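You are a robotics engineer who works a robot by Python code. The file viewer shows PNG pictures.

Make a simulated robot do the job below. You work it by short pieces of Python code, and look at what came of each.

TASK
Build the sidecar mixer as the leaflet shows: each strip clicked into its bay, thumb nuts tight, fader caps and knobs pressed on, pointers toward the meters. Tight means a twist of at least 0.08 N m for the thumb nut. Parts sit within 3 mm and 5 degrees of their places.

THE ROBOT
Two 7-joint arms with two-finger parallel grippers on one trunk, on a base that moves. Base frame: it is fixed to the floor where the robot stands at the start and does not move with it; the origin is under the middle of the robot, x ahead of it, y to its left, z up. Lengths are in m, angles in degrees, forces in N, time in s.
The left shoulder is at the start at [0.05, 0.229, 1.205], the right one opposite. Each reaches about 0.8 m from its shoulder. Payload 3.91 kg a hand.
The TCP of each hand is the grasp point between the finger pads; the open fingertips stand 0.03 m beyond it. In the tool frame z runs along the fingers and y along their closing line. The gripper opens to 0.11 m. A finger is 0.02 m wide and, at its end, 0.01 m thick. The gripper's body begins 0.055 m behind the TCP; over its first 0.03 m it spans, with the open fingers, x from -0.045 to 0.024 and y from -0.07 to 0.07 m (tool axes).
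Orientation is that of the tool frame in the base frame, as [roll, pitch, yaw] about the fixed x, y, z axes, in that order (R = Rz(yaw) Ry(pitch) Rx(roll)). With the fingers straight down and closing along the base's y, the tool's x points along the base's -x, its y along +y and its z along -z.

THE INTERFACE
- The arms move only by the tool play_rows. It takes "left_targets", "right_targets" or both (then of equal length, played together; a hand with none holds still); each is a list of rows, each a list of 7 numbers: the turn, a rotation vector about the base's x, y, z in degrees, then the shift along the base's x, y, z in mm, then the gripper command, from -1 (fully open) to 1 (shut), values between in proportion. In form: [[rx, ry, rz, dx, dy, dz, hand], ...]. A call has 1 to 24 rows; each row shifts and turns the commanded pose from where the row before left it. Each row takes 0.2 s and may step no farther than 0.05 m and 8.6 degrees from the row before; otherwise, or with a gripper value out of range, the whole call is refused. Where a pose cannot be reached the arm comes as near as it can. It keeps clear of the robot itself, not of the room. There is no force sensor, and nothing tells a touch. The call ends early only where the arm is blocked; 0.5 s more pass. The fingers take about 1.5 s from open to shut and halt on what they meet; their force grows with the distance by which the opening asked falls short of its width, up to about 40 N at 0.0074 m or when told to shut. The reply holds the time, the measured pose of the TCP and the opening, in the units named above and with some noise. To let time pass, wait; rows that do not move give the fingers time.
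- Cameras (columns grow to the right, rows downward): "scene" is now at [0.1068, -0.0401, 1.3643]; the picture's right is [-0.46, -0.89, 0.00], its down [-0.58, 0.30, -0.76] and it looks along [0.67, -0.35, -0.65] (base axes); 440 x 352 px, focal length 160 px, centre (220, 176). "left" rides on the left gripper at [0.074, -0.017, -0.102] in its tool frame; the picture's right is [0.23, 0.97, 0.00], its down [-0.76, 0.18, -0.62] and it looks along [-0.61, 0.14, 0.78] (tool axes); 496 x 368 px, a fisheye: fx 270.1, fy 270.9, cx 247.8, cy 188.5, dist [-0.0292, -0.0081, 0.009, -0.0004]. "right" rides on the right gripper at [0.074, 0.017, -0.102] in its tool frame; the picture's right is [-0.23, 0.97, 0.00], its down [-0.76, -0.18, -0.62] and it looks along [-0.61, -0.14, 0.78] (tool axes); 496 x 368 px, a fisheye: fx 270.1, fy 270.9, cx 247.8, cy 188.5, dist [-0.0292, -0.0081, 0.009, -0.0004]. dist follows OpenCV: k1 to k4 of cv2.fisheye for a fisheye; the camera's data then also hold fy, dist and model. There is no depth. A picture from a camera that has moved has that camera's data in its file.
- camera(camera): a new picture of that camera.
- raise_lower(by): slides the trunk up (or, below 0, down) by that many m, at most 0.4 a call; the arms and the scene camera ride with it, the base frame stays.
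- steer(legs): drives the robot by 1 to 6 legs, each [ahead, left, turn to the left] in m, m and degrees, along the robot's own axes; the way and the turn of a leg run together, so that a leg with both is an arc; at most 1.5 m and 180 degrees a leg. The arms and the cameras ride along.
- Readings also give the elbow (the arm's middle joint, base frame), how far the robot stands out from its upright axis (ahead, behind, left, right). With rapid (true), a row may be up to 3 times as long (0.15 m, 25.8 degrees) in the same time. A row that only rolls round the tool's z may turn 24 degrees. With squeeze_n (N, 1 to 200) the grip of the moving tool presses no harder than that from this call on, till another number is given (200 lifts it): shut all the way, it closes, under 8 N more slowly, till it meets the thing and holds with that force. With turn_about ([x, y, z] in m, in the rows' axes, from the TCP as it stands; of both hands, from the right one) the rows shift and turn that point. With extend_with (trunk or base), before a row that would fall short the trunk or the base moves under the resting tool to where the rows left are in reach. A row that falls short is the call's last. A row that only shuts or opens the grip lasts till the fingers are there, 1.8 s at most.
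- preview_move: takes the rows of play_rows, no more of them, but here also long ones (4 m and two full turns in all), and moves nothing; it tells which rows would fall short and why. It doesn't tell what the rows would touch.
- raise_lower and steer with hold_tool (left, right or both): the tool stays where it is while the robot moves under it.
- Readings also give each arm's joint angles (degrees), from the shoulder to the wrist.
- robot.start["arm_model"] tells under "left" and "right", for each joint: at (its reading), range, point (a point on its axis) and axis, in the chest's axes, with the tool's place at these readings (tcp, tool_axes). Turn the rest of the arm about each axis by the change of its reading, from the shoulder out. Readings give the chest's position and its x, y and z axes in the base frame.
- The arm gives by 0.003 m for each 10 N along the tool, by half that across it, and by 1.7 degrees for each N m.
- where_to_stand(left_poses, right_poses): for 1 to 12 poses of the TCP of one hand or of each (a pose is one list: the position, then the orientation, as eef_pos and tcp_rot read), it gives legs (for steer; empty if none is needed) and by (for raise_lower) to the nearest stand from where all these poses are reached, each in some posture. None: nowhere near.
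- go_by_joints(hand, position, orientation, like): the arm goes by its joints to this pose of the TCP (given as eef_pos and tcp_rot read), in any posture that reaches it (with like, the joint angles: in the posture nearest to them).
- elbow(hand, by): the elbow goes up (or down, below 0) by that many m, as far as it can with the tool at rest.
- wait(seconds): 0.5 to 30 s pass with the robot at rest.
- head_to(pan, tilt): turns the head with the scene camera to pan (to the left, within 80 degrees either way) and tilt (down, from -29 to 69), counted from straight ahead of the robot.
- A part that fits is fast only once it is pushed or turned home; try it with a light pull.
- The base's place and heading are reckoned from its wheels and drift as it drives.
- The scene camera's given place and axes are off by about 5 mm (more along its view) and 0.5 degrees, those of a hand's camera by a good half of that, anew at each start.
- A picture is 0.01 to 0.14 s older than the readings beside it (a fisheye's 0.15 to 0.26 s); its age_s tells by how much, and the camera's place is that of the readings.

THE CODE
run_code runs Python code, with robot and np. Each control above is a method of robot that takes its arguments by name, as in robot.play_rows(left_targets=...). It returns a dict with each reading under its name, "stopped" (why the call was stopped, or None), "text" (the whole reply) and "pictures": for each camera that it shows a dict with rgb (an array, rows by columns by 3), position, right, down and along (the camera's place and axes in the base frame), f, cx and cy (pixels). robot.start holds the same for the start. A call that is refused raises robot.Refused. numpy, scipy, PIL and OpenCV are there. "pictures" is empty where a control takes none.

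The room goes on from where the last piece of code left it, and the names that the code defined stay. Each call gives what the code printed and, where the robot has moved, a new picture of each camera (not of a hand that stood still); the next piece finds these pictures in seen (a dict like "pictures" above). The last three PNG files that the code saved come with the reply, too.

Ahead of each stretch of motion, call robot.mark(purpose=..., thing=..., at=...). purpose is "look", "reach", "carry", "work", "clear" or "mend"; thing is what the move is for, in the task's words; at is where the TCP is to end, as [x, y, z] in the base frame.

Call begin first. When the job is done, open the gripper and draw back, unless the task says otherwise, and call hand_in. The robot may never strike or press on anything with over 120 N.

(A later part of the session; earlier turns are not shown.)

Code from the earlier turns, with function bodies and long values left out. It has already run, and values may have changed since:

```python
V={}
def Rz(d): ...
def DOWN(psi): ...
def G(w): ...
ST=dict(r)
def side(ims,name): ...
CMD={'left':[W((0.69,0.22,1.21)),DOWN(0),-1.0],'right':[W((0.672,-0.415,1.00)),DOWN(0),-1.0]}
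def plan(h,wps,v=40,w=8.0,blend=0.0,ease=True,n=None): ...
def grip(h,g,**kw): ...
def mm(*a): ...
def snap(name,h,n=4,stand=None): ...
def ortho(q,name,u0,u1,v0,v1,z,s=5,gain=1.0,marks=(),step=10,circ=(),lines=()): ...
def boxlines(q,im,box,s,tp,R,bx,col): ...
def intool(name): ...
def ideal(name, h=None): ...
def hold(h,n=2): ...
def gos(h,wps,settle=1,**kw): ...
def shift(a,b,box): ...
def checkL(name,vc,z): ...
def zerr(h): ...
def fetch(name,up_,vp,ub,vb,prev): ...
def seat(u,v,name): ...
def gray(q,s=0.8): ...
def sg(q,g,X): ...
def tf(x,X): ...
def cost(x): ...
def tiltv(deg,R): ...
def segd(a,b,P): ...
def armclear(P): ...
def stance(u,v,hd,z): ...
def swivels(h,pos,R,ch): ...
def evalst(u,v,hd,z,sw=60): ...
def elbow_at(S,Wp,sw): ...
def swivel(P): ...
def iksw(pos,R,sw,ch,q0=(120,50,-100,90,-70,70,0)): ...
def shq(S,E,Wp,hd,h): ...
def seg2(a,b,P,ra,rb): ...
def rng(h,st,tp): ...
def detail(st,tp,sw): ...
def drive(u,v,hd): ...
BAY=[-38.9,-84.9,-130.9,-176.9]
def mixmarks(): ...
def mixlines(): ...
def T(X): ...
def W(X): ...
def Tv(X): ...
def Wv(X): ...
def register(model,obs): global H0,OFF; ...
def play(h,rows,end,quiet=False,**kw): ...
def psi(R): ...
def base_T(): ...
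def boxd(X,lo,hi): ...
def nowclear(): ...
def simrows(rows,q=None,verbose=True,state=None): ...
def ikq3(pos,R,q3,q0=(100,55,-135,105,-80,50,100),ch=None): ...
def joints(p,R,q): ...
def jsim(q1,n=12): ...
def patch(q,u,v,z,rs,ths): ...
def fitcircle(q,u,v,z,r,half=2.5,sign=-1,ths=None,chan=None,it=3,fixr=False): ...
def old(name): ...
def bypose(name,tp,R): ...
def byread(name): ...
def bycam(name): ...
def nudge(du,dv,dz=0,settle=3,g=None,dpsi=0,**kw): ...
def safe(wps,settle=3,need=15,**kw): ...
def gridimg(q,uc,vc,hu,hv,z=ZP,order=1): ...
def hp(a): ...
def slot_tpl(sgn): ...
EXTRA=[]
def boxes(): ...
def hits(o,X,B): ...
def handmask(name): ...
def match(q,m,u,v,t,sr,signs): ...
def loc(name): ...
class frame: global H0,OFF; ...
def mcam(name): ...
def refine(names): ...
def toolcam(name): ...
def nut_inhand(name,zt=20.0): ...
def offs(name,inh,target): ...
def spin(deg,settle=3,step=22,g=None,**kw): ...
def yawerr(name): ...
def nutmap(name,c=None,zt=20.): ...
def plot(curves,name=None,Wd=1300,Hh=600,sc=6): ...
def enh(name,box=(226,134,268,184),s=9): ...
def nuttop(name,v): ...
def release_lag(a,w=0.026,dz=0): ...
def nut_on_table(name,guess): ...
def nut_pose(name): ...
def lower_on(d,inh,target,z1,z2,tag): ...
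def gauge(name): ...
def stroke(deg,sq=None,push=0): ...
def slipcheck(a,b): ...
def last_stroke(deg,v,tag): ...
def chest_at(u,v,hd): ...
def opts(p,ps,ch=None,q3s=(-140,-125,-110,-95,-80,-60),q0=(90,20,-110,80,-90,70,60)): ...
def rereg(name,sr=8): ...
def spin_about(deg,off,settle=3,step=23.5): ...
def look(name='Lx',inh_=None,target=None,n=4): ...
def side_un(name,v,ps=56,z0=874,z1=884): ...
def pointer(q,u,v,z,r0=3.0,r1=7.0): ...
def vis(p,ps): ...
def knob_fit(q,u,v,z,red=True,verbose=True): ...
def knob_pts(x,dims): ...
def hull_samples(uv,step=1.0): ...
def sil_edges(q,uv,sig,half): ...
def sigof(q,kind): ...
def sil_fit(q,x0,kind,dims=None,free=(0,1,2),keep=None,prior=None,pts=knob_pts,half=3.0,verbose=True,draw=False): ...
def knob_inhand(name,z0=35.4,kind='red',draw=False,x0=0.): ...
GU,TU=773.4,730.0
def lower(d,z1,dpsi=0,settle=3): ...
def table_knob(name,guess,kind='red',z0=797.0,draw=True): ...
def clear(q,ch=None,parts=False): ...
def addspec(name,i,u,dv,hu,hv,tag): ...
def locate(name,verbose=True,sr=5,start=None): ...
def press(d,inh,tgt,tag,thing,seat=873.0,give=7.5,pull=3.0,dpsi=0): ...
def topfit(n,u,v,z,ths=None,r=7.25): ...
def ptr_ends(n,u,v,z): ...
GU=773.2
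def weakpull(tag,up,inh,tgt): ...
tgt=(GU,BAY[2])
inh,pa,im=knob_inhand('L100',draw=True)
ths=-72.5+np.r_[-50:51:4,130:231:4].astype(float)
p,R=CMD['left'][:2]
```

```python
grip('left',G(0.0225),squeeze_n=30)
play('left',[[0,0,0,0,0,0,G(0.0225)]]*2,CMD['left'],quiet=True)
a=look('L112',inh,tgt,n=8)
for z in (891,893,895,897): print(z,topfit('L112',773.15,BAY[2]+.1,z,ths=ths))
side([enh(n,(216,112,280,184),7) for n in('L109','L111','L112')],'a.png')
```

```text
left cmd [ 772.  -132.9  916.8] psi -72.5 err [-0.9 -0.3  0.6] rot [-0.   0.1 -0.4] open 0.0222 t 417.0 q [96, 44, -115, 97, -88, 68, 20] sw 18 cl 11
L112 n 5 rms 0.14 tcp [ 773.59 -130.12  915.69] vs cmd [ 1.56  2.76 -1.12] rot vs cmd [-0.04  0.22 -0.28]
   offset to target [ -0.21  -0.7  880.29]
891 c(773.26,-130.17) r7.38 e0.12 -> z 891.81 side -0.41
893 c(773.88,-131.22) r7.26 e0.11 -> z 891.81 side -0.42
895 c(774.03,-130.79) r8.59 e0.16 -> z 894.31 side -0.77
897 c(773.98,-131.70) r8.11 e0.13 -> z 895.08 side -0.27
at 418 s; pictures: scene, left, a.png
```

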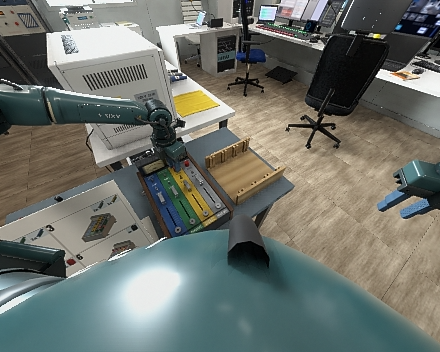

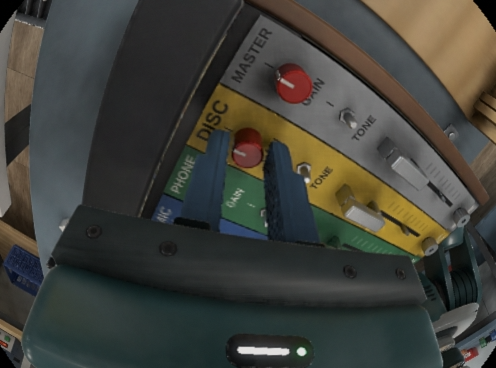

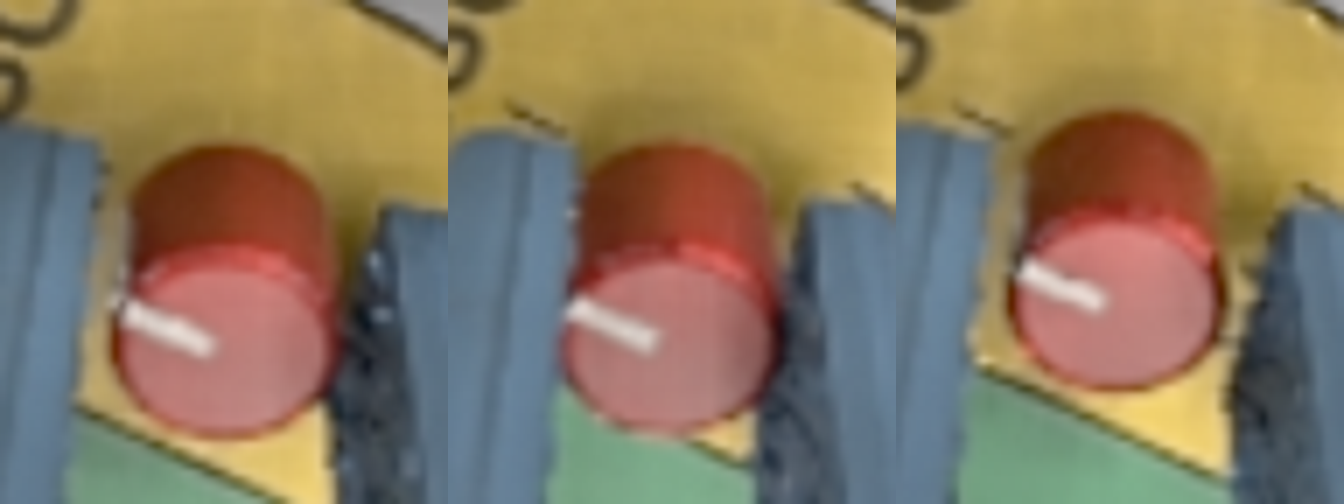

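```python
nudge(-0.2,-0.6,-7.5,settle=1)
grip('left',1.0,squeeze_n=40)
snap('L113','left',6); a=look('L113',inh,tgt,n=6); print(topfit('L113',773.15,BAY[2]+.1,891.5,ths=ths))
nudge(0,0,-7,settle=1)
nudge(0,0,-6.5,settle=3); a=look('L114',inh,tgt,n=8); print(topfit('L114',773.15,BAY[2]+.1,891,ths=ths))
side([enh(n,(216,112,280,184),7) for n in('L113','L114')],'a.png')
```

```text
left cmd [ 771.8 -133.5  909.3] psi -72.5 err [-0.8 -0.1 -0. ] rot [ 0.1  0.1 -0.4] open 0.0222 t 418.3 q [95, 44, -116, 96, -88, 68, 20] sw 18 cl 10
left cmd [ 771.8 -133.5  909.3] psi -72.5 err [-0.8 -0.   0.1] rot [ 0.1  0.1 -0.4] open 0.0164 t 418.9 q [95, 44, -116, 96, -88, 68, 21] sw 18 cl 13
L113 n 4 rms 0.11 tcp [ 773.86 -131.05  908.42] vs cmd [ 2.03  2.43 -0.89] rot vs cmd [ 0.1   0.26 -0.2 ]
   offset to target [ -0.45   0.15 873.02]
c(773.44,-130.29) r7.15 e0.11 -> z 891.96 side -0.50
left cmd [ 771.8 -133.5  902.3] psi -72.5 err [-0.9 -0.   7. ] rot [ 0.  -0.  -0.4] open 0.0164 t 419.6 q [95, 44, -116, 96, -88, 68, 20] sw 18 cl 13
left cmd [ 771.8 -133.5  895.8] psi -72.5 err [-1.  -0.1 13.4] rot [-0.3  0.1 -0.3] open 0.0164 t 420.7 q [95, 44, -115, 96, -89, 68, 20] sw 18 cl 13
L114 n 4 rms 0.06 tcp [ 773.61 -130.99  907.8 ] vs cmd [ 1.78  2.49 12.  ] rot vs cmd [-0.23  0.13 -0.16]
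   offset to target [ -0.28   0.29 872.4 ]
c(773.18,-130.28) r7.20 e0.09 -> z 891.67 side -0.28
at 421 s; pictures: scene, left, a.png
```

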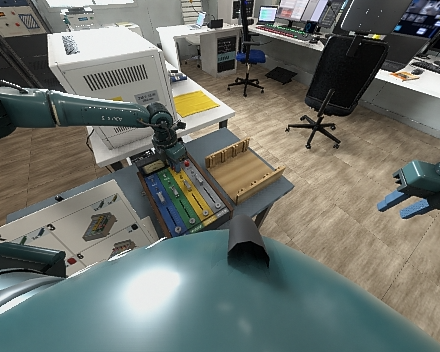

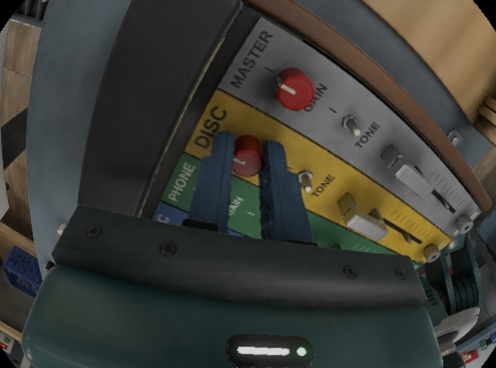

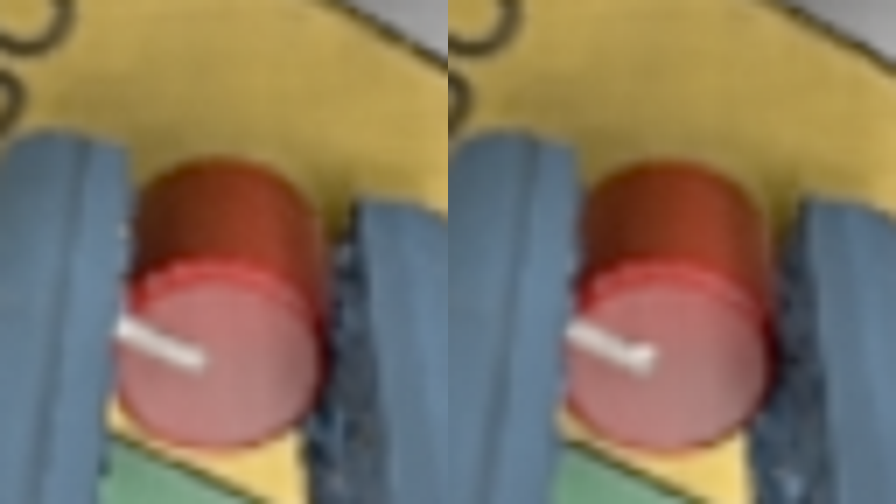

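```python
ims=[]
for k in range(4):
    snap('tmp','left',1); ims.append(enh('tmp',(228,128,268,180),10))
side(ims,'a.png')
```

```text
at 421 s; pictures: a.png
```

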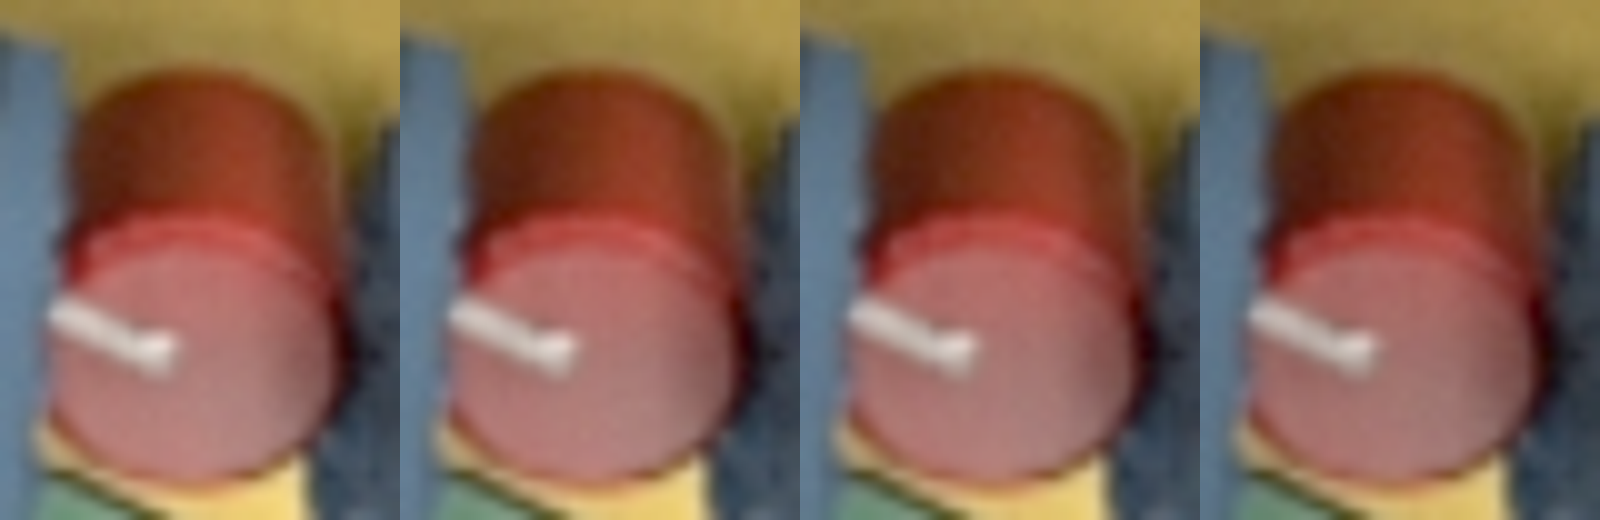

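```python
nudge(0,0,12.0,settle=1,quiet=True)
for k,dz in enumerate((2.0,1.0,1.0)):
    nudge(0,0,dz,settle=3); a=look('L115_%d'%k,inh,tgt,n=6)
    if a[2]>874.2: break
```

```text
left cmd [ 771.8 -133.5  909.8] psi -72.5 err [-1.  -0.2 -0.6] rot [-0.1 -0.1 -0.3] open 0.0164 t 422.5 q [95, 44, -115, 96, -89, 68, 21] sw 18 cl 13
L115_0 n 4 rms 0.12 tcp [ 773.71 -131.17  908.43] vs cmd [ 1.88  2.31 -1.38] rot vs cmd [-0.02  0.04 -0.13]
   offset to target [ -0.44   0.35 873.03]
left cmd [ 771.8 -133.5  910.8] psi -72.5 err [-1.  -0.2 -1.5] rot [ 0.  -0.1 -0.2] open 0.0164 t 423.4 q [95, 44, -115, 96, -89, 68, 21] sw 18 cl 13
L115_1 n 4 rms 0.11 tcp [ 773.69 -131.18  908.4 ] vs cmd [ 1.85  2.3  -2.41] rot vs cmd [ 0.07  0.03 -0.08]
   offset to target [ -0.42   0.29 873.  ]
left cmd [ 771.8 -133.5  911.8] psi -72.5 err [-1.  -0.2 -2.5] rot [ 0.  -0.1 -0.2] open 0.0164 t 424.3 q [95, 44, -115, 96, -89, 68, 21] sw 18 cl 13
L115_2 n 4 rms 0.11 tcp [ 773.69 -131.16  908.37] vs cmd [ 1.85  2.32 -3.44] rot vs cmd [ 0.07  0.04 -0.07]
   offset to target [ -0.42   0.28 872.97]
at 424 s; pictures: scene
```

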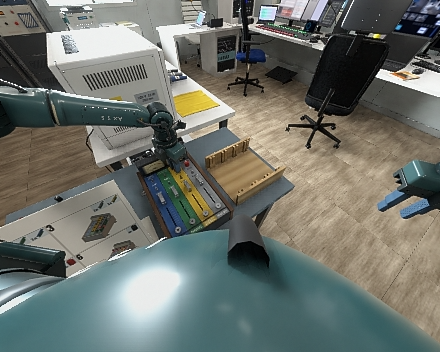

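```python
nudge(0,0,1.2,settle=3); a=look('L116',inh,tgt,n=6); print(topfit('L116',773.15,BAY[2]+.1,891.5,ths=ths))
q=loc('L116'); print(pointer(q,773.3,BAY[2]+0.3,892.2))
```

```text
left cmd [ 771.8 -133.5  913. ] psi -72.5 err [-1.  -0.2 -3.7] rot [ 0.  -0.1 -0.3] open 0.0164 t 425.2 q [95, 44, -115, 96, -89, 68, 21] sw 18 cl 12
L116 n 4 rms 0.11 tcp [ 773.69 -131.13  908.36] vs cmd [ 1.85  2.35 -4.65] rot vs cmd [ 0.07  0.06 -0.14]
   offset to target [ -0.4    0.25 872.96]
c(773.17,-130.31) r7.18 e0.11 -> z 892.13 side -0.26
(np.float64(3.7318235118907523), np.float64(-1.0187032855501172))
at 425 s; pictures: scene
```

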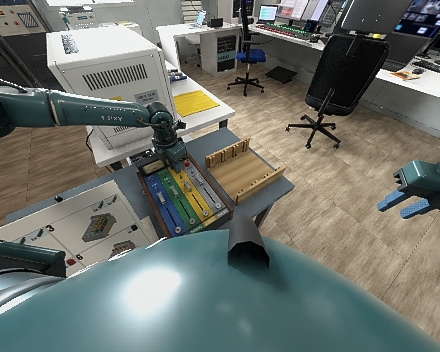

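```python
EXTRA.append(((GU-9,BAY[2]-9,872),(GU+9,BAY[2]+9,892)))
robot.mark(purpose='clear',thing='red knob',at=W(mm(768,-130,945)).tolist())
grip('left',G(0.024),quiet=True)
safe([(mm(771,-133,940),None,None)],v=14,settle=0,ease=False,quiet=True,need=7)
robot.mark(purpose='reach',thing='red knob',at=W(mm(760,129,833)).tolist())
wps=[(mm(762,-100,955),DOWN(-70),None),(mm(762,20,955),DOWN(-62),G(0.032)),(mm(761,118,915),DOWN(-52),None),(mm(760,128,872),DOWN(-50),None)]
safe(wps,v=[30,40,35,20],blend=0.8,need=8)
snap('L117','left',6); c,al,im=table_knob('L117',(760,128),z0=798.5); im.save('a.png')
```

```text
sim 2 rows: min clear 10 (fing) at row 0; end sw 17 q [98, 45, -114, 98, -87, 71, 21]; max ik err 0.0000
sim 11 rows: min clear 16 (fing) at row 0; end sw 15 q [99, 94, -128, 122, -106, 66, 24]; max ik err 0.0000
left cmd [760. 128. 872.] psi -50.0 err [-2.2 -1.1 -1.9] rot [-0.3  0.1 -0.3] open 0.0315 t 429.6 q [93, 93, -123, 122, -106, 65, 24] sw 16 cl 42
   sil [760.75 126.71 798.5    8.7   18.7    1.2 ] res 0.15 n 97
   sil [761.55 126.   800.77   8.7   18.7    1.2 ] res 0.12 n 99
   pointer [78.7 77.8]
at 430 s; pictures: scene, left, a.png
```

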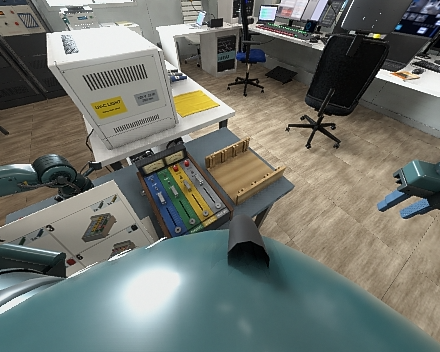

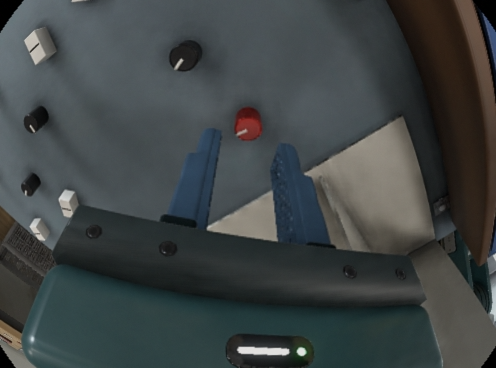

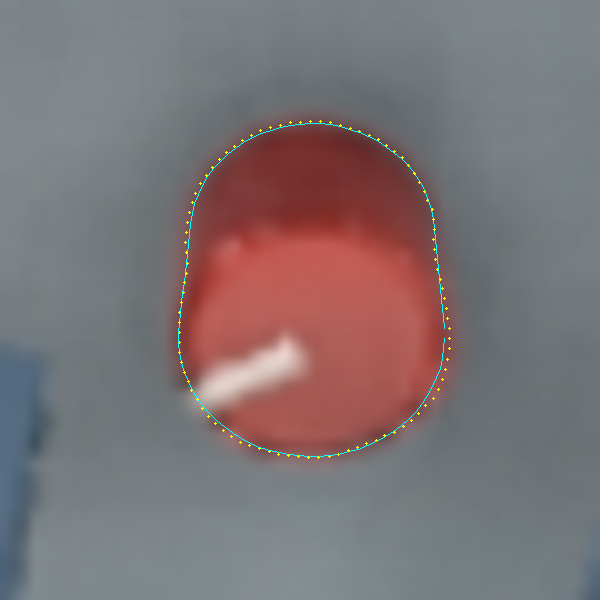

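```python
def pick_knob(c,tag,kind='red',z=833.5,need=12):
    safe([(mm(c[0],c[1],852),None,None),(mm(c[0],c[1],z),None,None)],v=[14,10],settle=2,need=need)
    snap(tag+'a','left',8)
    grip('left',1.0,squeeze_n=40); assert 0.0155<ST['left_opening']<0.018
    snap(tag,'left',6)
    q=toolcam(tag+'a'); x=sil_fit(q,(0,0,-35.4),kind,free=(0,1,2)); p=pointer(q,x[0],x[1],x[2]+18.6); print('   open-finger pointer',np.round(p,1))
    inh,pa,im=knob_inhand(tag,draw=True,kind=kind,x0=x[0]); side([im,enh(tag+'a',(222,120,274,184),9)],'a.png'); return inh,pa,np.mean(p)
inh,pa,po=pick_knob((761.0,126.5),'L118'); print('table',al-psi(CMD['left'][1]),'open',po,'closed',pa)
```

```text
sim 5 rows: min clear 38 (fore) at row 4; end sw 22 q [90, 88, -127, 117, -109, 58, 27]; max ik err 0.0000
left cmd [761.  126.5 833.5] psi -50.0 err [-2.5 -0.6 -0.4] rot [-0.3  0.1 -0.3] open 0.0315 t 431.1 q [89, 88, -126, 118, -109, 58, 26] sw 22 cl 37
left cmd [761.  126.5 833.5] psi -50.0 err [-2.5 -0.6 -0.3] rot [-0.3  0.1 -0.3] open 0.017 t 431.9 q [89, 88, -126, 118, -109, 58, 26] sw 22 cl 37
   sil [ -0.55  -0.19 -35.7    8.7   18.7    1.2 ] res 0.09 n 122
   open-finger pointer [130.9 130.6]
   sil [ -0.13  -0.08 -35.4    8.7   18.7    1.2 ] res 0.11 n 62
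   pointer in hand [129.6 126.5]
table 128.2363846960966 open 130.73818940588342 closed 128.00759156871823
at 432 s; pictures: scene, left, a.png
```

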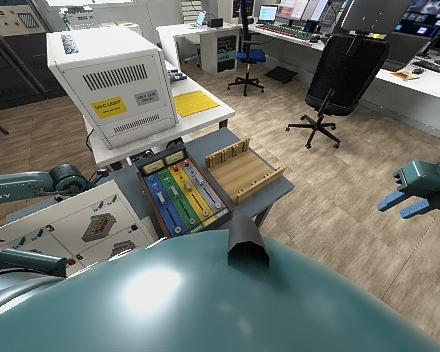

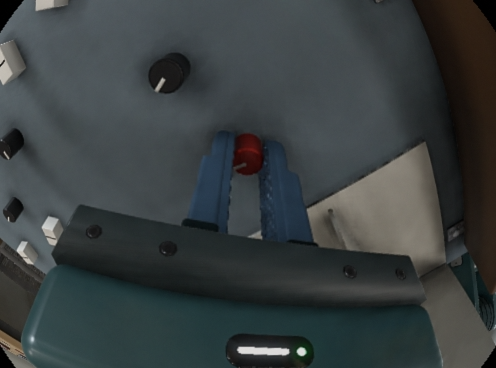

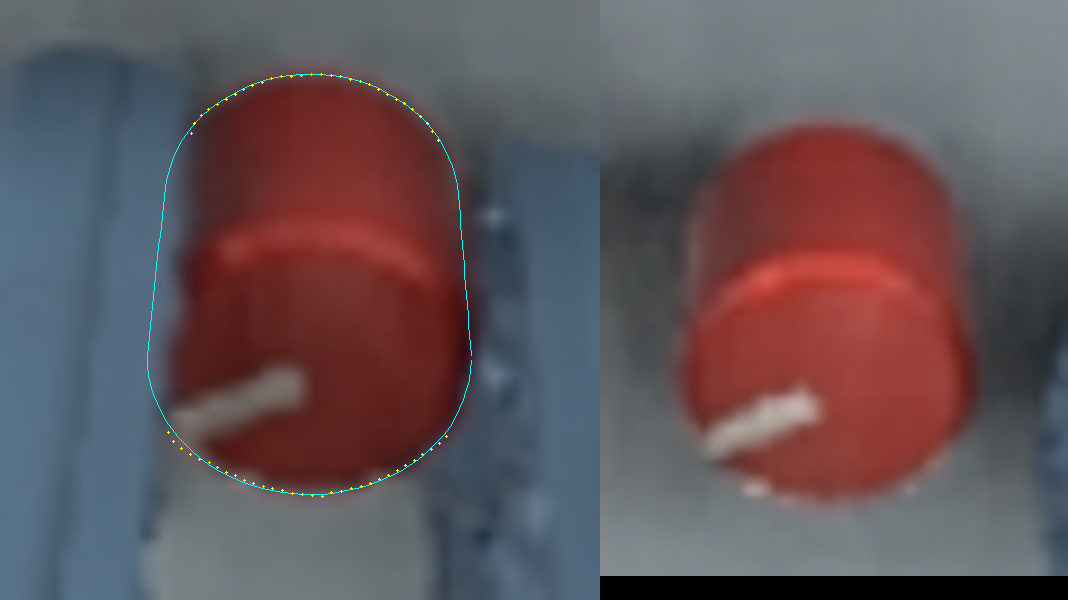

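```python
ps=-129.0; tgt=(GU,BAY[1]); MB=np.array([1.3,2.2])
robot.mark(purpose='carry',thing='red knob',at=W(mm(*tgt,910)).tolist())
wps=[(mm(762,122,885),DOWN(-62),None),(mm(764,55,955),DOWN(-88),None),(mm(769,-70,957),DOWN(ps+8),None),(mm(*(tgt-MB),927),DOWN(ps),None)]
safe(wps,v=[25,32,32,15],w=8.4,blend=0.8,need=10)
BIAS=np.array([1.5,2.5,-1.5])
look('L119',n=8); inh,pa,im=knob_inhand('L119',draw=True); d=offs('L119',inh,tgt); print(d,'pointer',pa+psi(V['L119'][0]['loc'][1]))
side([im,ortho(loc('L119'),None,720,810,-200,-50,892,s=6,step=10,marks=[(u,v) for u in(GU,TU) for v in BAY])],'a.png')
assert np.abs(d[:2]).max()<3 and 887.5<d[2]<896 and len(V['L119'][0]['obs'])>=4
lower(d,880.5)
d=look('L120',inh,tgt,n=8); i2,pa=knob_inhand('L120'); print(pa+psi(V['L120'][0]['loc'][1]))
```

```text
sim 13 rows: min clear 13 (fing) at row 12; end sw 14 q [95, 54, -112, 105, -92, 72, -36]; max ik err 0.0000
left cmd [771.9 -87.1 927. ] psi -129.0 err [ 1.7 -0.1  0.4] rot [ 0.1  0.1 -0.4] open 0.017 t 435.2 q [92, 54, -109, 105, -93, 73, -37] sw 12 cl 13
L119 n 11 rms 0.15 tcp [773.61 -84.58 924.98] vs cmd [ 1.71  2.52 -2.02] rot vs cmd [ 0.26 -0.03 -0.2 ]
   sil [ -0.12  -0.14 -35.4    8.7   18.7    1.2 ] res 0.11 n 62
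   pointer in hand [130.9 128.5]
[ -0.38933737  -0.66259252 889.58422971] pointer 0.5014643675693549
left cmd [771.5 -87.8 917.9] psi -129.0 err [ 0.4 -0.2 -1.2] rot [ 0.1  0.1 -0.4] open 0.017 t 436.5 q [91, 54, -109, 104, -94, 72, -37] sw 12 cl 13
L120 n 10 rms 0.14 tcp [773.27 -85.45 915.51] vs cmd [ 1.76  2.31 -2.41] rot vs cmd [ 0.24  0.11 -0.16]
   offset to target [  0.03   0.22 880.11]
   sil [ -0.1   -0.16 -35.4    8.7   18.7    1.2 ] res 0.16 n 62
   pointer in hand [130.4 126.3]
-0.799447305324378
at 437 s; pictures: scene, left, a.png
```

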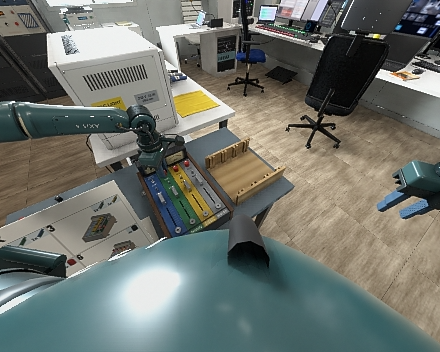

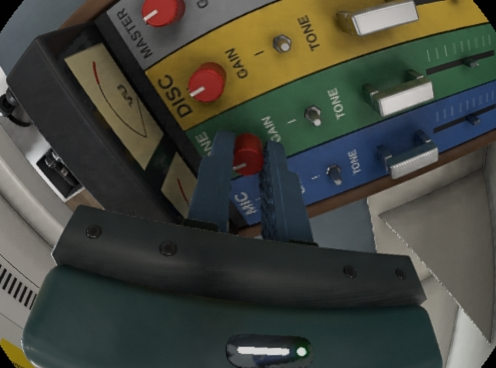

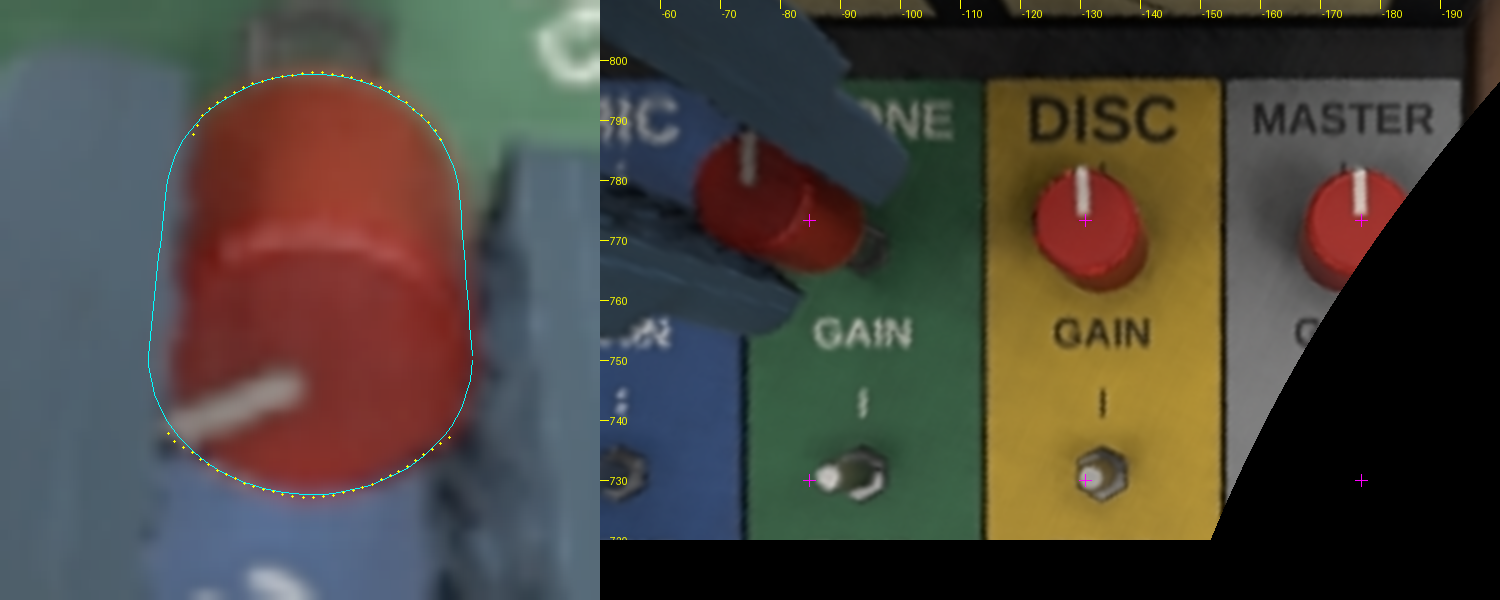

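```python
def press(d,inh,tgt,tag,thing,seat=873.0,give=13.0,pull=3.0,dpsi=0,tol=2.0):
    robot.mark(purpose='work',thing=thing,at=W(mm(*tgt,seat+inh[2])).tolist())
    p=T(CMD['left'][0])*1e3; R=Rz(dpsi)*CMD['left'][1]; dz=seat-d[2]; u,v=p[0]+0.5*d[0],p[1]+0.5*d[1]
    gos('left',[(mm(u,v,p[2]+dz-3),R,None),(mm(u,v,p[2]+dz-give),None,None)],v=[4,3.4],settle=3,ease=False)
    a=look(tag+'p',inh,tgt,n=6); r0=ST['left_eef_pos'][2]
    if a[2]>seat+tol: print('not down'); return False
    z=p[2]+dz+(a[2]-seat)+0.4
    gos('left',[(mm(u,v,z-1.5),None,None),(mm(u,v,z+pull),None,None)],v=[4.5,1.2],settle=3,ease=False)
    b=look(tag+'q',inh,tgt,n=6); print('   rose by %.2f (reading %.2f)'%(b[2]-a[2],(ST['left_eef_pos'][2]-r0)*1e3))
    return b[2]-a[2]<1.1
ok=press(d,inh,tgt,'L121','red knob'); print(ok)
side([enh(n,(216,112,280,184),7) for n in('L120','L121p','L121q')],'a.png')
```

```text
left cmd [771.5 -87.7 897.8] psi -129.0 err [ 0.2 -1.7 13.8] rot [-0.1 -0.1 -0.1] open 0.017 t 438.4 q [90, 53, -109, 103, -94, 72, -36] sw 12 cl 12
L121p n 9 rms 0.21 tcp [773.26 -85.57 908.94] vs cmd [ 1.73  2.09 11.14] rot vs cmd [ 0.15 -0.03 -0.06]
   offset to target [ -0.04   0.39 873.54]
left cmd [771.5 -87.7 914.7] psi -129.0 err [-0.2 -0.4 -0.7] rot [-0.  -0.  -0.2] open 0.017 t 440.7 q [91, 54, -109, 104, -94, 72, -36] sw 12 cl 14
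L121q n 10 rms 0.12 tcp [773.39 -85.54 912.4 ] vs cmd [ 1.86  2.11 -2.34] rot vs cmd [0.24 0.04 0.03]
   offset to target [ -0.13   0.31 877.01]
   rose by 3.46 (reading 2.40)
False
at 441 s; pictures: scene, left, a.png
```

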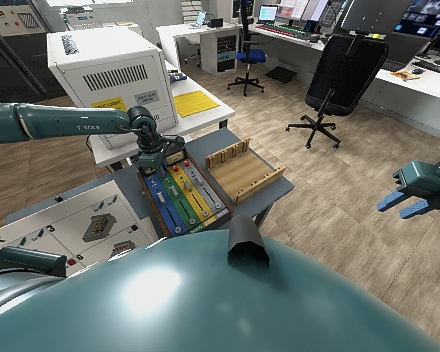

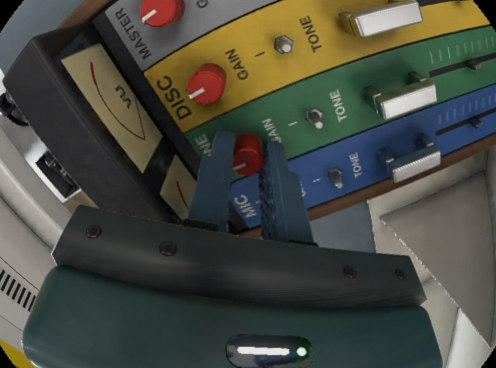

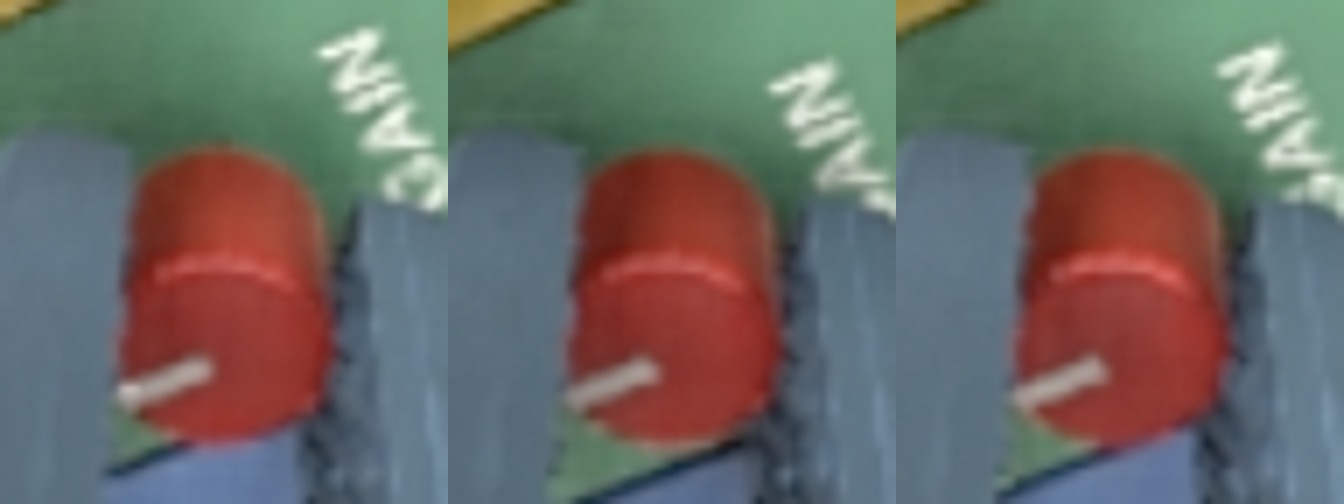

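```python
robot.mark(purpose='mend',thing='red knob',at=W(mm(*tgt,909)).tolist())
for k in range(4):
    nudge(0,0,0.8,settle=3); a=look('L122_%d'%k,inh,tgt,n=4)
```

```text
left cmd [771.5 -87.7 915.5] psi -129.0 err [-0.3  0.3 -0.6] rot [-0.  -0.  -0.2] open 0.017 t 441.6 q [91, 54, -109, 104, -94, 72, -36] sw 12 cl 13
L122_0 n 10 rms 0.15 tcp [773.38 -85.5  913.62] vs cmd [ 1.85  2.15 -1.93] rot vs cmd [ 0.26  0.06 -0.  ]
   offset to target [ -0.11   0.26 878.22]
left cmd [771.5 -87.7 916.3] psi -129.0 err [ 0.  -2.2  0.7] rot [ 0.1 -0.1 -0.2] open 0.017 t 442.5 q [91, 54, -109, 104, -94, 72, -36] sw 12 cl 14
L122_1 n 10 rms 0.13 tcp [773.04 -85.83 914.42] vs cmd [ 1.51  1.83 -1.93] rot vs cmd [0.32 0.   0.03]
   offset to target [  0.2    0.55 879.02]
left cmd [771.5 -87.7 917.1] psi -129.0 err [-1.2 -1.8 -0.1] rot [ 0.1  0.1 -0.2] open 0.017 t 443.4 q [91, 54, -109, 104, -94, 72, -36] sw 12 cl 13
L122_2 n 10 rms 0.13 tcp [773.15 -85.76 915.46] vs cmd [ 1.62  1.9  -1.69] rot vs cmd [0.27 0.11 0.01]
   offset to target [  0.15   0.51 880.06]
left cmd [771.5 -87.7 917.9] psi -129.0 err [ 0.9 -0.7  0.6] rot [-0.  -0.  -0.2] open 0.017 t 444.3 q [91, 54, -109, 104, -94, 73, -36] sw 12 cl 14
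L122_3 n 10 rms 0.15 tcp [773.09 -85.73 916.54] vs cmd [ 1.56  1.93 -1.41] rot vs cmd [0.26 0.05 0.01]
   offset to target [  0.18   0.49 881.14]
at 444 s; pictures: scene, left
```

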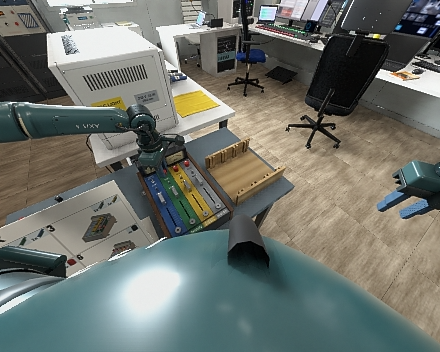

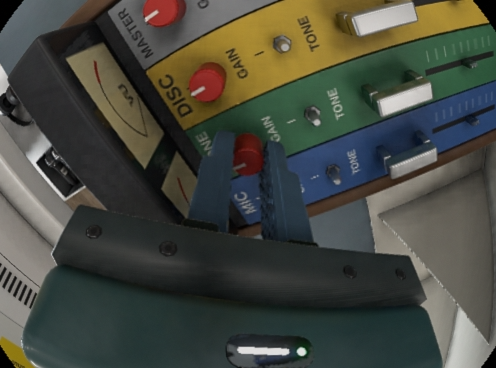

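```python
nudge(0.1,0.3,-16.0,settle=3); a=look('L123',inh,tgt,n=6); z0=a[2]
nudge(0,0,8.3,settle=2,quiet=True); a=look('L123_',inh,tgt,n=4)
for k in range(4):
    nudge(0,0,0.7,settle=3); a=look('L123_%d'%k,inh,tgt,n=4)
    if a[2]>z0+1.1: break
```

```text
left cmd [771.6 -87.4 901.9] psi -129.0 err [-0.1 -0.7 10. ] rot [-0.  -0.4 -0.1] open 0.017 t 445.8 q [91, 53, -110, 103, -94, 71, -36] sw 13 cl 14
L123 n 10 rms 0.15 tcp [772.94 -85.9  908.75] vs cmd [1.32 1.45 6.8 ] rot vs cmd [ 0.3  -0.28  0.13]
   offset to target [  0.12   0.63 873.35]
L123_ n 10 rms 0.20 tcp [773.19 -85.56 909.04] vs cmd [ 1.56  1.79 -1.21] rot vs cmd [ 0.23 -0.06  0.02]
   offset to target [  0.01   0.34 873.64]
left cmd [771.6 -87.4 910.9] psi -129.0 err [-0.  -0.4  1.3] rot [-0.2 -0.2 -0.2] open 0.017 t 447.6 q [91, 54, -110, 104, -94, 71, -36] sw 13 cl 14
L123_0 n 10 rms 0.22 tcp [773.11 -85.5  909.09] vs cmd [ 1.48  1.85 -1.86] rot vs cmd [ 0.16 -0.16 -0.  ]
   offset to target [  0.03   0.32 873.69]
left cmd [771.6 -87.4 911.6] psi -129.0 err [-0.  -0.4  0.6] rot [-0.1 -0.2 -0.2] open 0.017 t 448.5 q [91, 54, -110, 104, -94, 71, -36] sw 13 cl 14
L123_1 n 10 rms 0.20 tcp [773.15 -85.51 909.08] vs cmd [ 1.52  1.84 -2.57] rot vs cmd [ 0.18 -0.11  0.  ]
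   offset to target [  0.02   0.32 873.68]
left cmd [771.6 -87.4 912.3] psi -129.0 err [-0.  -0.4 -0.1] rot [-0.1 -0.1 -0.1] open 0.017 t 449.4 q [91, 54, -110, 104, -94, 71, -36] sw 13 cl 14
L123_2 n 10 rms 0.20 tcp [773.18 -85.51 909.06] vs cmd [ 1.55  1.84 -3.28] rot vs cmd [ 0.17 -0.06  0.01]
   offset to target [  0.02   0.32 873.66]
left cmd [771.6 -87.4 913. ] psi -129.0 err [-0.  -0.4 -0.8] rot [-0.1 -0.1 -0.1] open 0.017 t 450.3 q [91, 54, -110, 104, -94, 71, -36] sw 13 cl 14
L123_3 n 10 rms 0.20 tcp [773.18 -85.51 909.07] vs cmd [ 1.55  1.84 -3.97] rot vs cmd [ 0.18 -0.06  0.01]
   offset to target [  0.02   0.32 873.68]
at 450 s; pictures: scene, left
```

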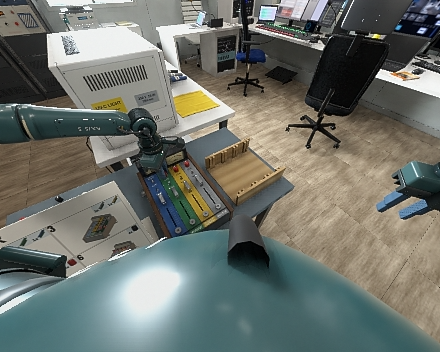

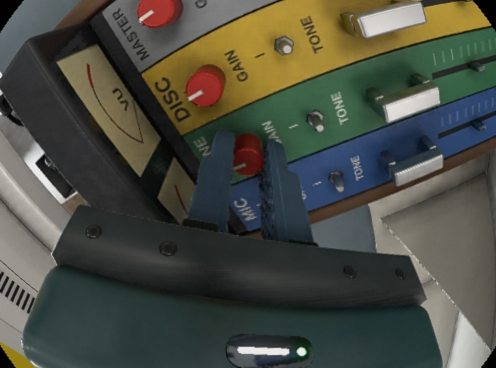

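```python
EXTRA.append(((GU-9,BAY[1]-9,872),(GU+9,BAY[1]+9,892)))
robot.mark(purpose='clear',thing='red knob',at=W(mm(770,-87,940)).tolist())
grip('left',G(0.024),quiet=True)
safe([(mm(770,-87,940),None,None)],v=14,settle=0,ease=False,quiet=True,need=7)
wps=[(mm(764,-50,958),DOWN(-122),None),(mm(785,50,960),DOWN(-100),G(0.032)),(mm(880,250,945),DOWN(-65),None),(mm(918,385,905),DOWN(-35),None),(mm(921,394,872),DOWN(-30),None)]
rows,end=plan('left',wps,v=[30,40,42,35,20],blend=0.8); o=simrows(rows); print([(round(x[0]),x[1],x[4][:3].round().astype(int).tolist()) for x in o])
```

```text
sim 2 rows: min clear 12 (fing) at row 0; end sw 11 q [94, 55, -109, 106, -92, 74, -36]; max ik err 0.0000
sim 17 rows: min clear 15 (fing) at row 2; end sw 25 q [97, 97, -126, 63, -77, 64, -25]; max ik err 0.0000
[(16, 'fing', [94, 58, -108]), (20, 'fing', [96, 63, -108]), (15, 'fing', [97, 70, -109]), (24, 'fing', [98, 76, -109]), (58, 'fing', [98, 83, -110]), (90, 'upper', [98, 89, -110]), (86, 'upper', [99, 93, -110]), (81, 'fore', [99, 97, -110]), (78, 'fore', [99, 100, -109]), (75, 'fore', [99, 102, -109]), (73, 'fore', [99, 103, -110]), (70, 'fore', [98, 103, -111]), (69, 'fore', [98, 103, -113]), (68, 'fore', [98, 102, -115]), (68, 'fore', [98, 101, -119]), (67, 'fore', [97, 99, -123]), (68, 'fore', [97, 97, -126])]
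at 452 s; pictures: scene, left
```

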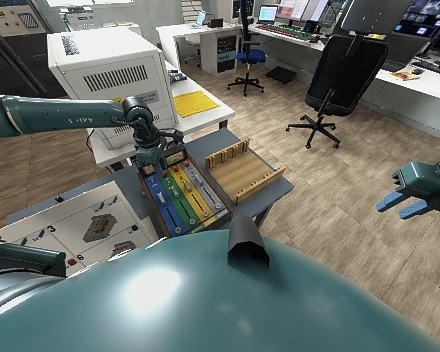

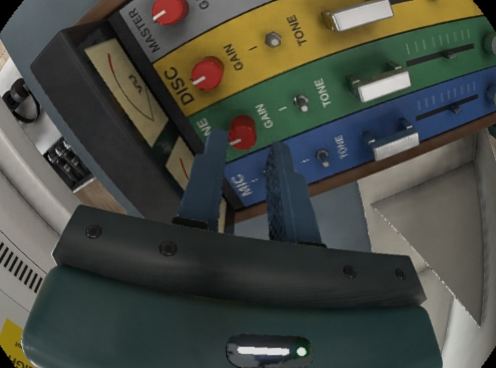

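```python
robot.mark(purpose='reach',thing='red knob',at=W(mm(921,394,833)).tolist())
safe(wps,v=[30,40,42,35,20],blend=0.8,need=10)
snap('L124','left',6)
ortho(ideal('L124'),'b.png',780,990,290,460,812,s=5,step=10,gain=1.3)
c,al,im=table_knob('L124',(921,394),z0=798.5); im.save('a.png')
```

```text
sim 17 rows: min clear 15 (fing) at row 2; end sw 25 q [97, 97, -126, 63, -77, 64, -25]; max ik err 0.0000
left cmd [921. 394. 872.] psi -30.0 err [-1.5  0.1 -1.3] rot [ 0.1  0.1 -0.2] open 0.032 t 456.0 q [96, 98, -124, 64, -78, 65, -24] sw 24 cl 62
   sil [920.02 389.37 798.5    8.7   18.7    1.2 ] res 0.10 n 97
   sil [920.79 389.18 800.34   8.7   18.7    1.2 ] res 0.10 n 98
   pointer [115.9 116.4]
at 456 s; pictures: scene, left, b.png, a.png
```

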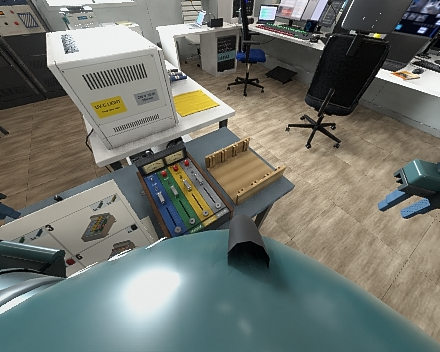

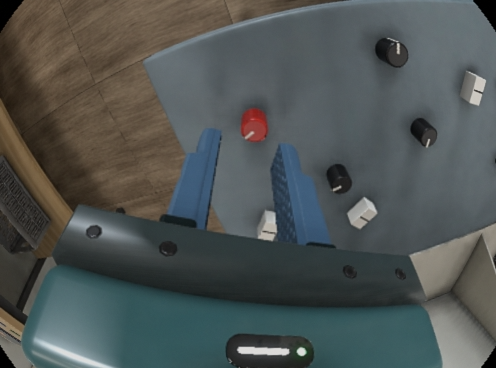

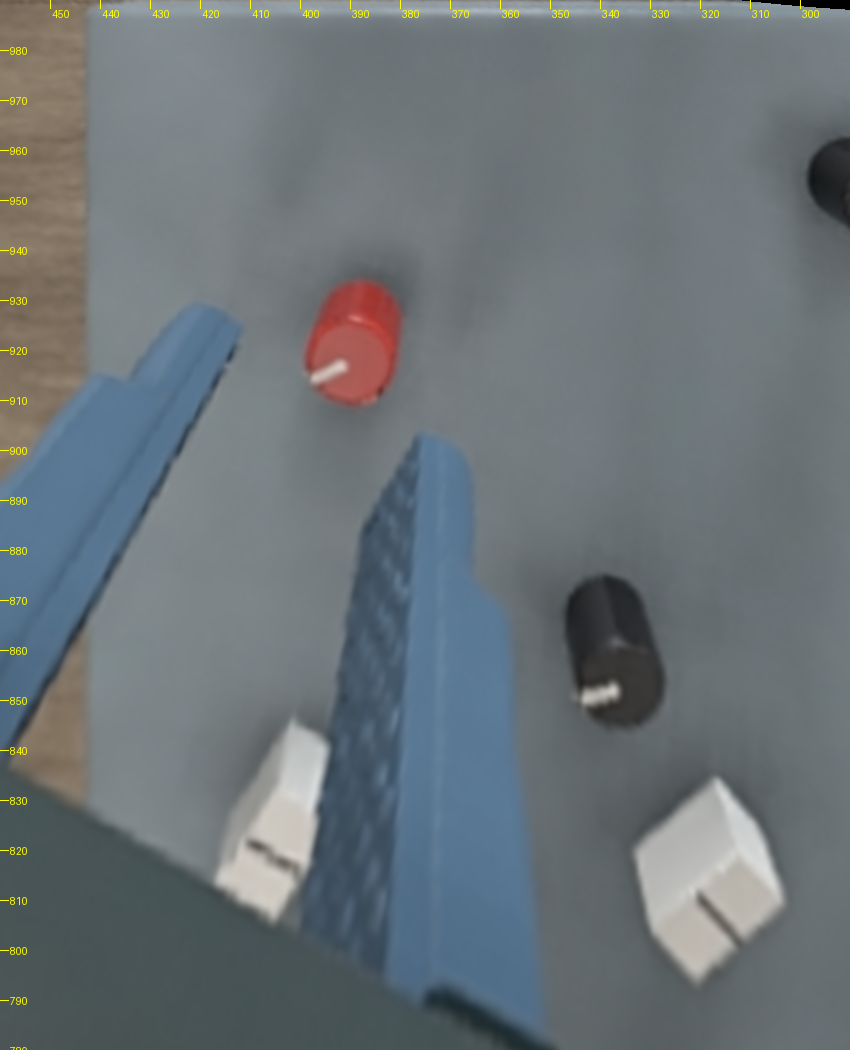

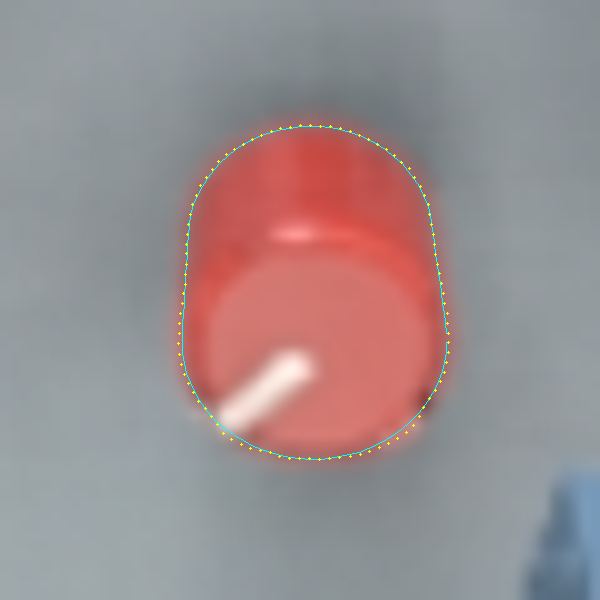

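```python
inh,pa,po=pick_knob((920.3,389.3),'L125'); print('table',al-psi(CMD['left'][1]),'open',po,'closed',pa)
ps=-round((al-psi(CMD['left'][1])+po+pa)/3,1); tgt=(GU,BAY[0]); MB=np.array([1.5,2.0]); print(ps)
wps=[(mm(917,380,885),DOWN(-38),None),(mm(870,240,940),DOWN(-75),None),(mm(778,55,958),DOWN(-120),None),(mm(768,-28,955),DOWN(ps+6),None),(mm(*(tgt-MB),927),DOWN(ps),None)]
rows,end=plan('left',wps,v=[25,40,40,32,15],w=8.4,blend=0.8); o=simrows(rows); print([(round(x[0]),x[1],x[4][:3].round().astype(int).tolist()) for x in o])
```

```text
sim 5 rows: min clear 62 (fore) at row 0; end sw 36 q [93, 93, -133, 61, -68, 56, -27]; max ik err 0.0000
left cmd [920.3 389.3 833.5] psi -30.0 err [-3.1 -0.7  1.1] rot [ 0.1  0.1 -0.2] open 0.032 t 457.5 q [91, 93, -132, 61, -68, 55, -27] sw 36 cl 67
left cmd [920.3 389.3 833.5] psi -30.0 err [-3.  -0.6  1.2] rot [ 0.1  0.1 -0.2] open 0.0166 t 458.3 q [91, 93, -132, 61, -68, 55, -27] sw 36 cl 67
   sil [  0.26   1.12 -35.07   8.7   18.7    1.2 ] res 0.09 n 122
   open-finger pointer [144.5 144.8]
   sil [  0.44   0.02 -35.4    8.7   18.7    1.2 ] res 0.12 n 62
   pointer in hand [143.9 150.2]
table 146.1641078229807 open 144.6520081797451 closed 147.05249594124118
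-146.0
sim 18 rows: min clear 17 (fing) at row 17; end sw 11 q [93, 63, -110, 111, -95, 73, -56]; max ik err 0.0000
[(67, 'fore', [93, 94, -130]), (65, 'fore', [95, 98, -124]), (65, 'fore', [97, 101, -119]), (64, 'fore', [97, 102, -116]), (66, 'fore', [97, 103, -113]), (68, 'fore', [97, 103, -111]), (71, 'fore', [98, 102, -110]), (74, 'fore', [98, 101, -109]), (77, 'fore', [98, 99, -109]), (81, 'fore', [98, 96, -109]), (85, 'upper', [98, 92, -109]), (73, 'body', [98, 87, -109]), (46, 'fing', [98, 81, -109]), (29, 'fing', [97, 75, -109]), (21, 'fing', [97, 69, -109]), (20, 'fing', [96, 66, -109]), (17, 'fing', [94, 64, -110]), (17, 'fing', [93, 63, -110])]
at 458 s; pictures: scene, left, a.png
```

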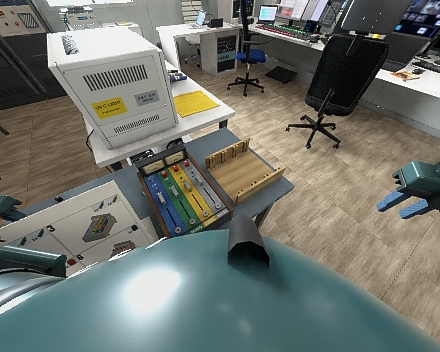

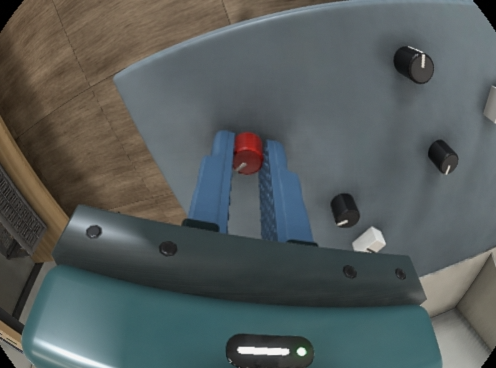

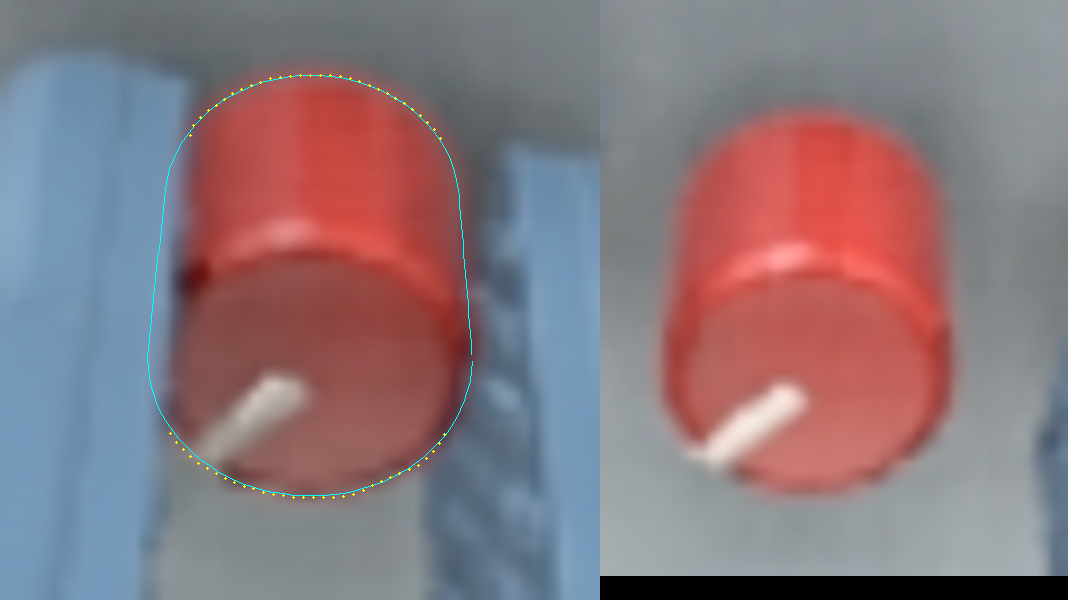

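```python
robot.mark(purpose='carry',thing='red knob',at=W(mm(*tgt,910)).tolist())
safe(wps,v=[25,40,40,32,15],w=8.4,blend=0.8,need=10)
def start_on(tag,tgt,kind='red',show=True):
    look(tag,n=8); inh,pa,im=knob_inhand(tag,draw=True,kind=kind); d=offs(tag,inh,tgt); print(d,'pointer',pa+psi(V[tag][0]['loc'][1]))
    side([im,ortho(loc(tag),None,705,805,-200,-15,892,s=6,step=10,marks=[(u,v) for u in(GU,TU) for v in BAY])],'a.png')
    assert np.abs(d[:2]).max()<3.5 and 887.5<d[2]<896 and len(V[tag][0]['obs'])>=4
    lower(d,880.5)
    d=look(tag+'b',inh,tgt,n=8); i2,pa=knob_inhand(tag+'b',kind=kind); print('pointer',pa+psi(V[tag+'b'][0]['loc'][1])); return inh,d
inh,d=start_on('L126',tgt)
```

```text
sim 18 rows: min clear 17 (fing) at row 17; end sw 11 q [93, 63, -110, 111, -95, 73, -56]; max ik err 0.0000
left cmd [771.7 -40.9 927. ] psi -146.0 err [-2.6 -0.6  1.6] rot [0.3 0.1 0.2] open 0.0166 t 462.6 q [86, 63, -102, 111, -97, 77, -55] sw 8 cl 20
L126 n 8 rms 0.13 tcp [771.29 -38.79 924.85] vs cmd [-0.41  2.11 -2.15] rot vs cmd [0.3  0.08 0.21]
   sil [  0.4   -0.07 -35.4    8.7   18.7    1.2 ] res 0.11 n 62
   pointer in hand [145.2 149.6]
[  2.33690079  -0.12995185 889.44727028] pointer 1.6171699049205301
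left cmd [774.  -41.  918.1] psi -146.0 err [-2.  -1.4  1.1] rot [ 0.4  0.1 -0.3] open 0.0166 t 464.1 q [86, 63, -102, 110, -98, 76, -56] sw 8 cl 18
L126b n 7 rms 0.12 tcp [773.49 -39.49 917.05] vs cmd [-0.55  1.54 -1.  ] rot vs cmd [ 0.38  0.13 -0.21]
   offset to target [  0.17   0.52 881.65]
   sil [  0.44  -0.06 -35.4    8.7   18.7    1.2 ] res 0.08 n 62
   pointer in hand [145.5 149.5]
pointer 1.305649682019066
at 464 s; pictures: scene, left, a.png
```

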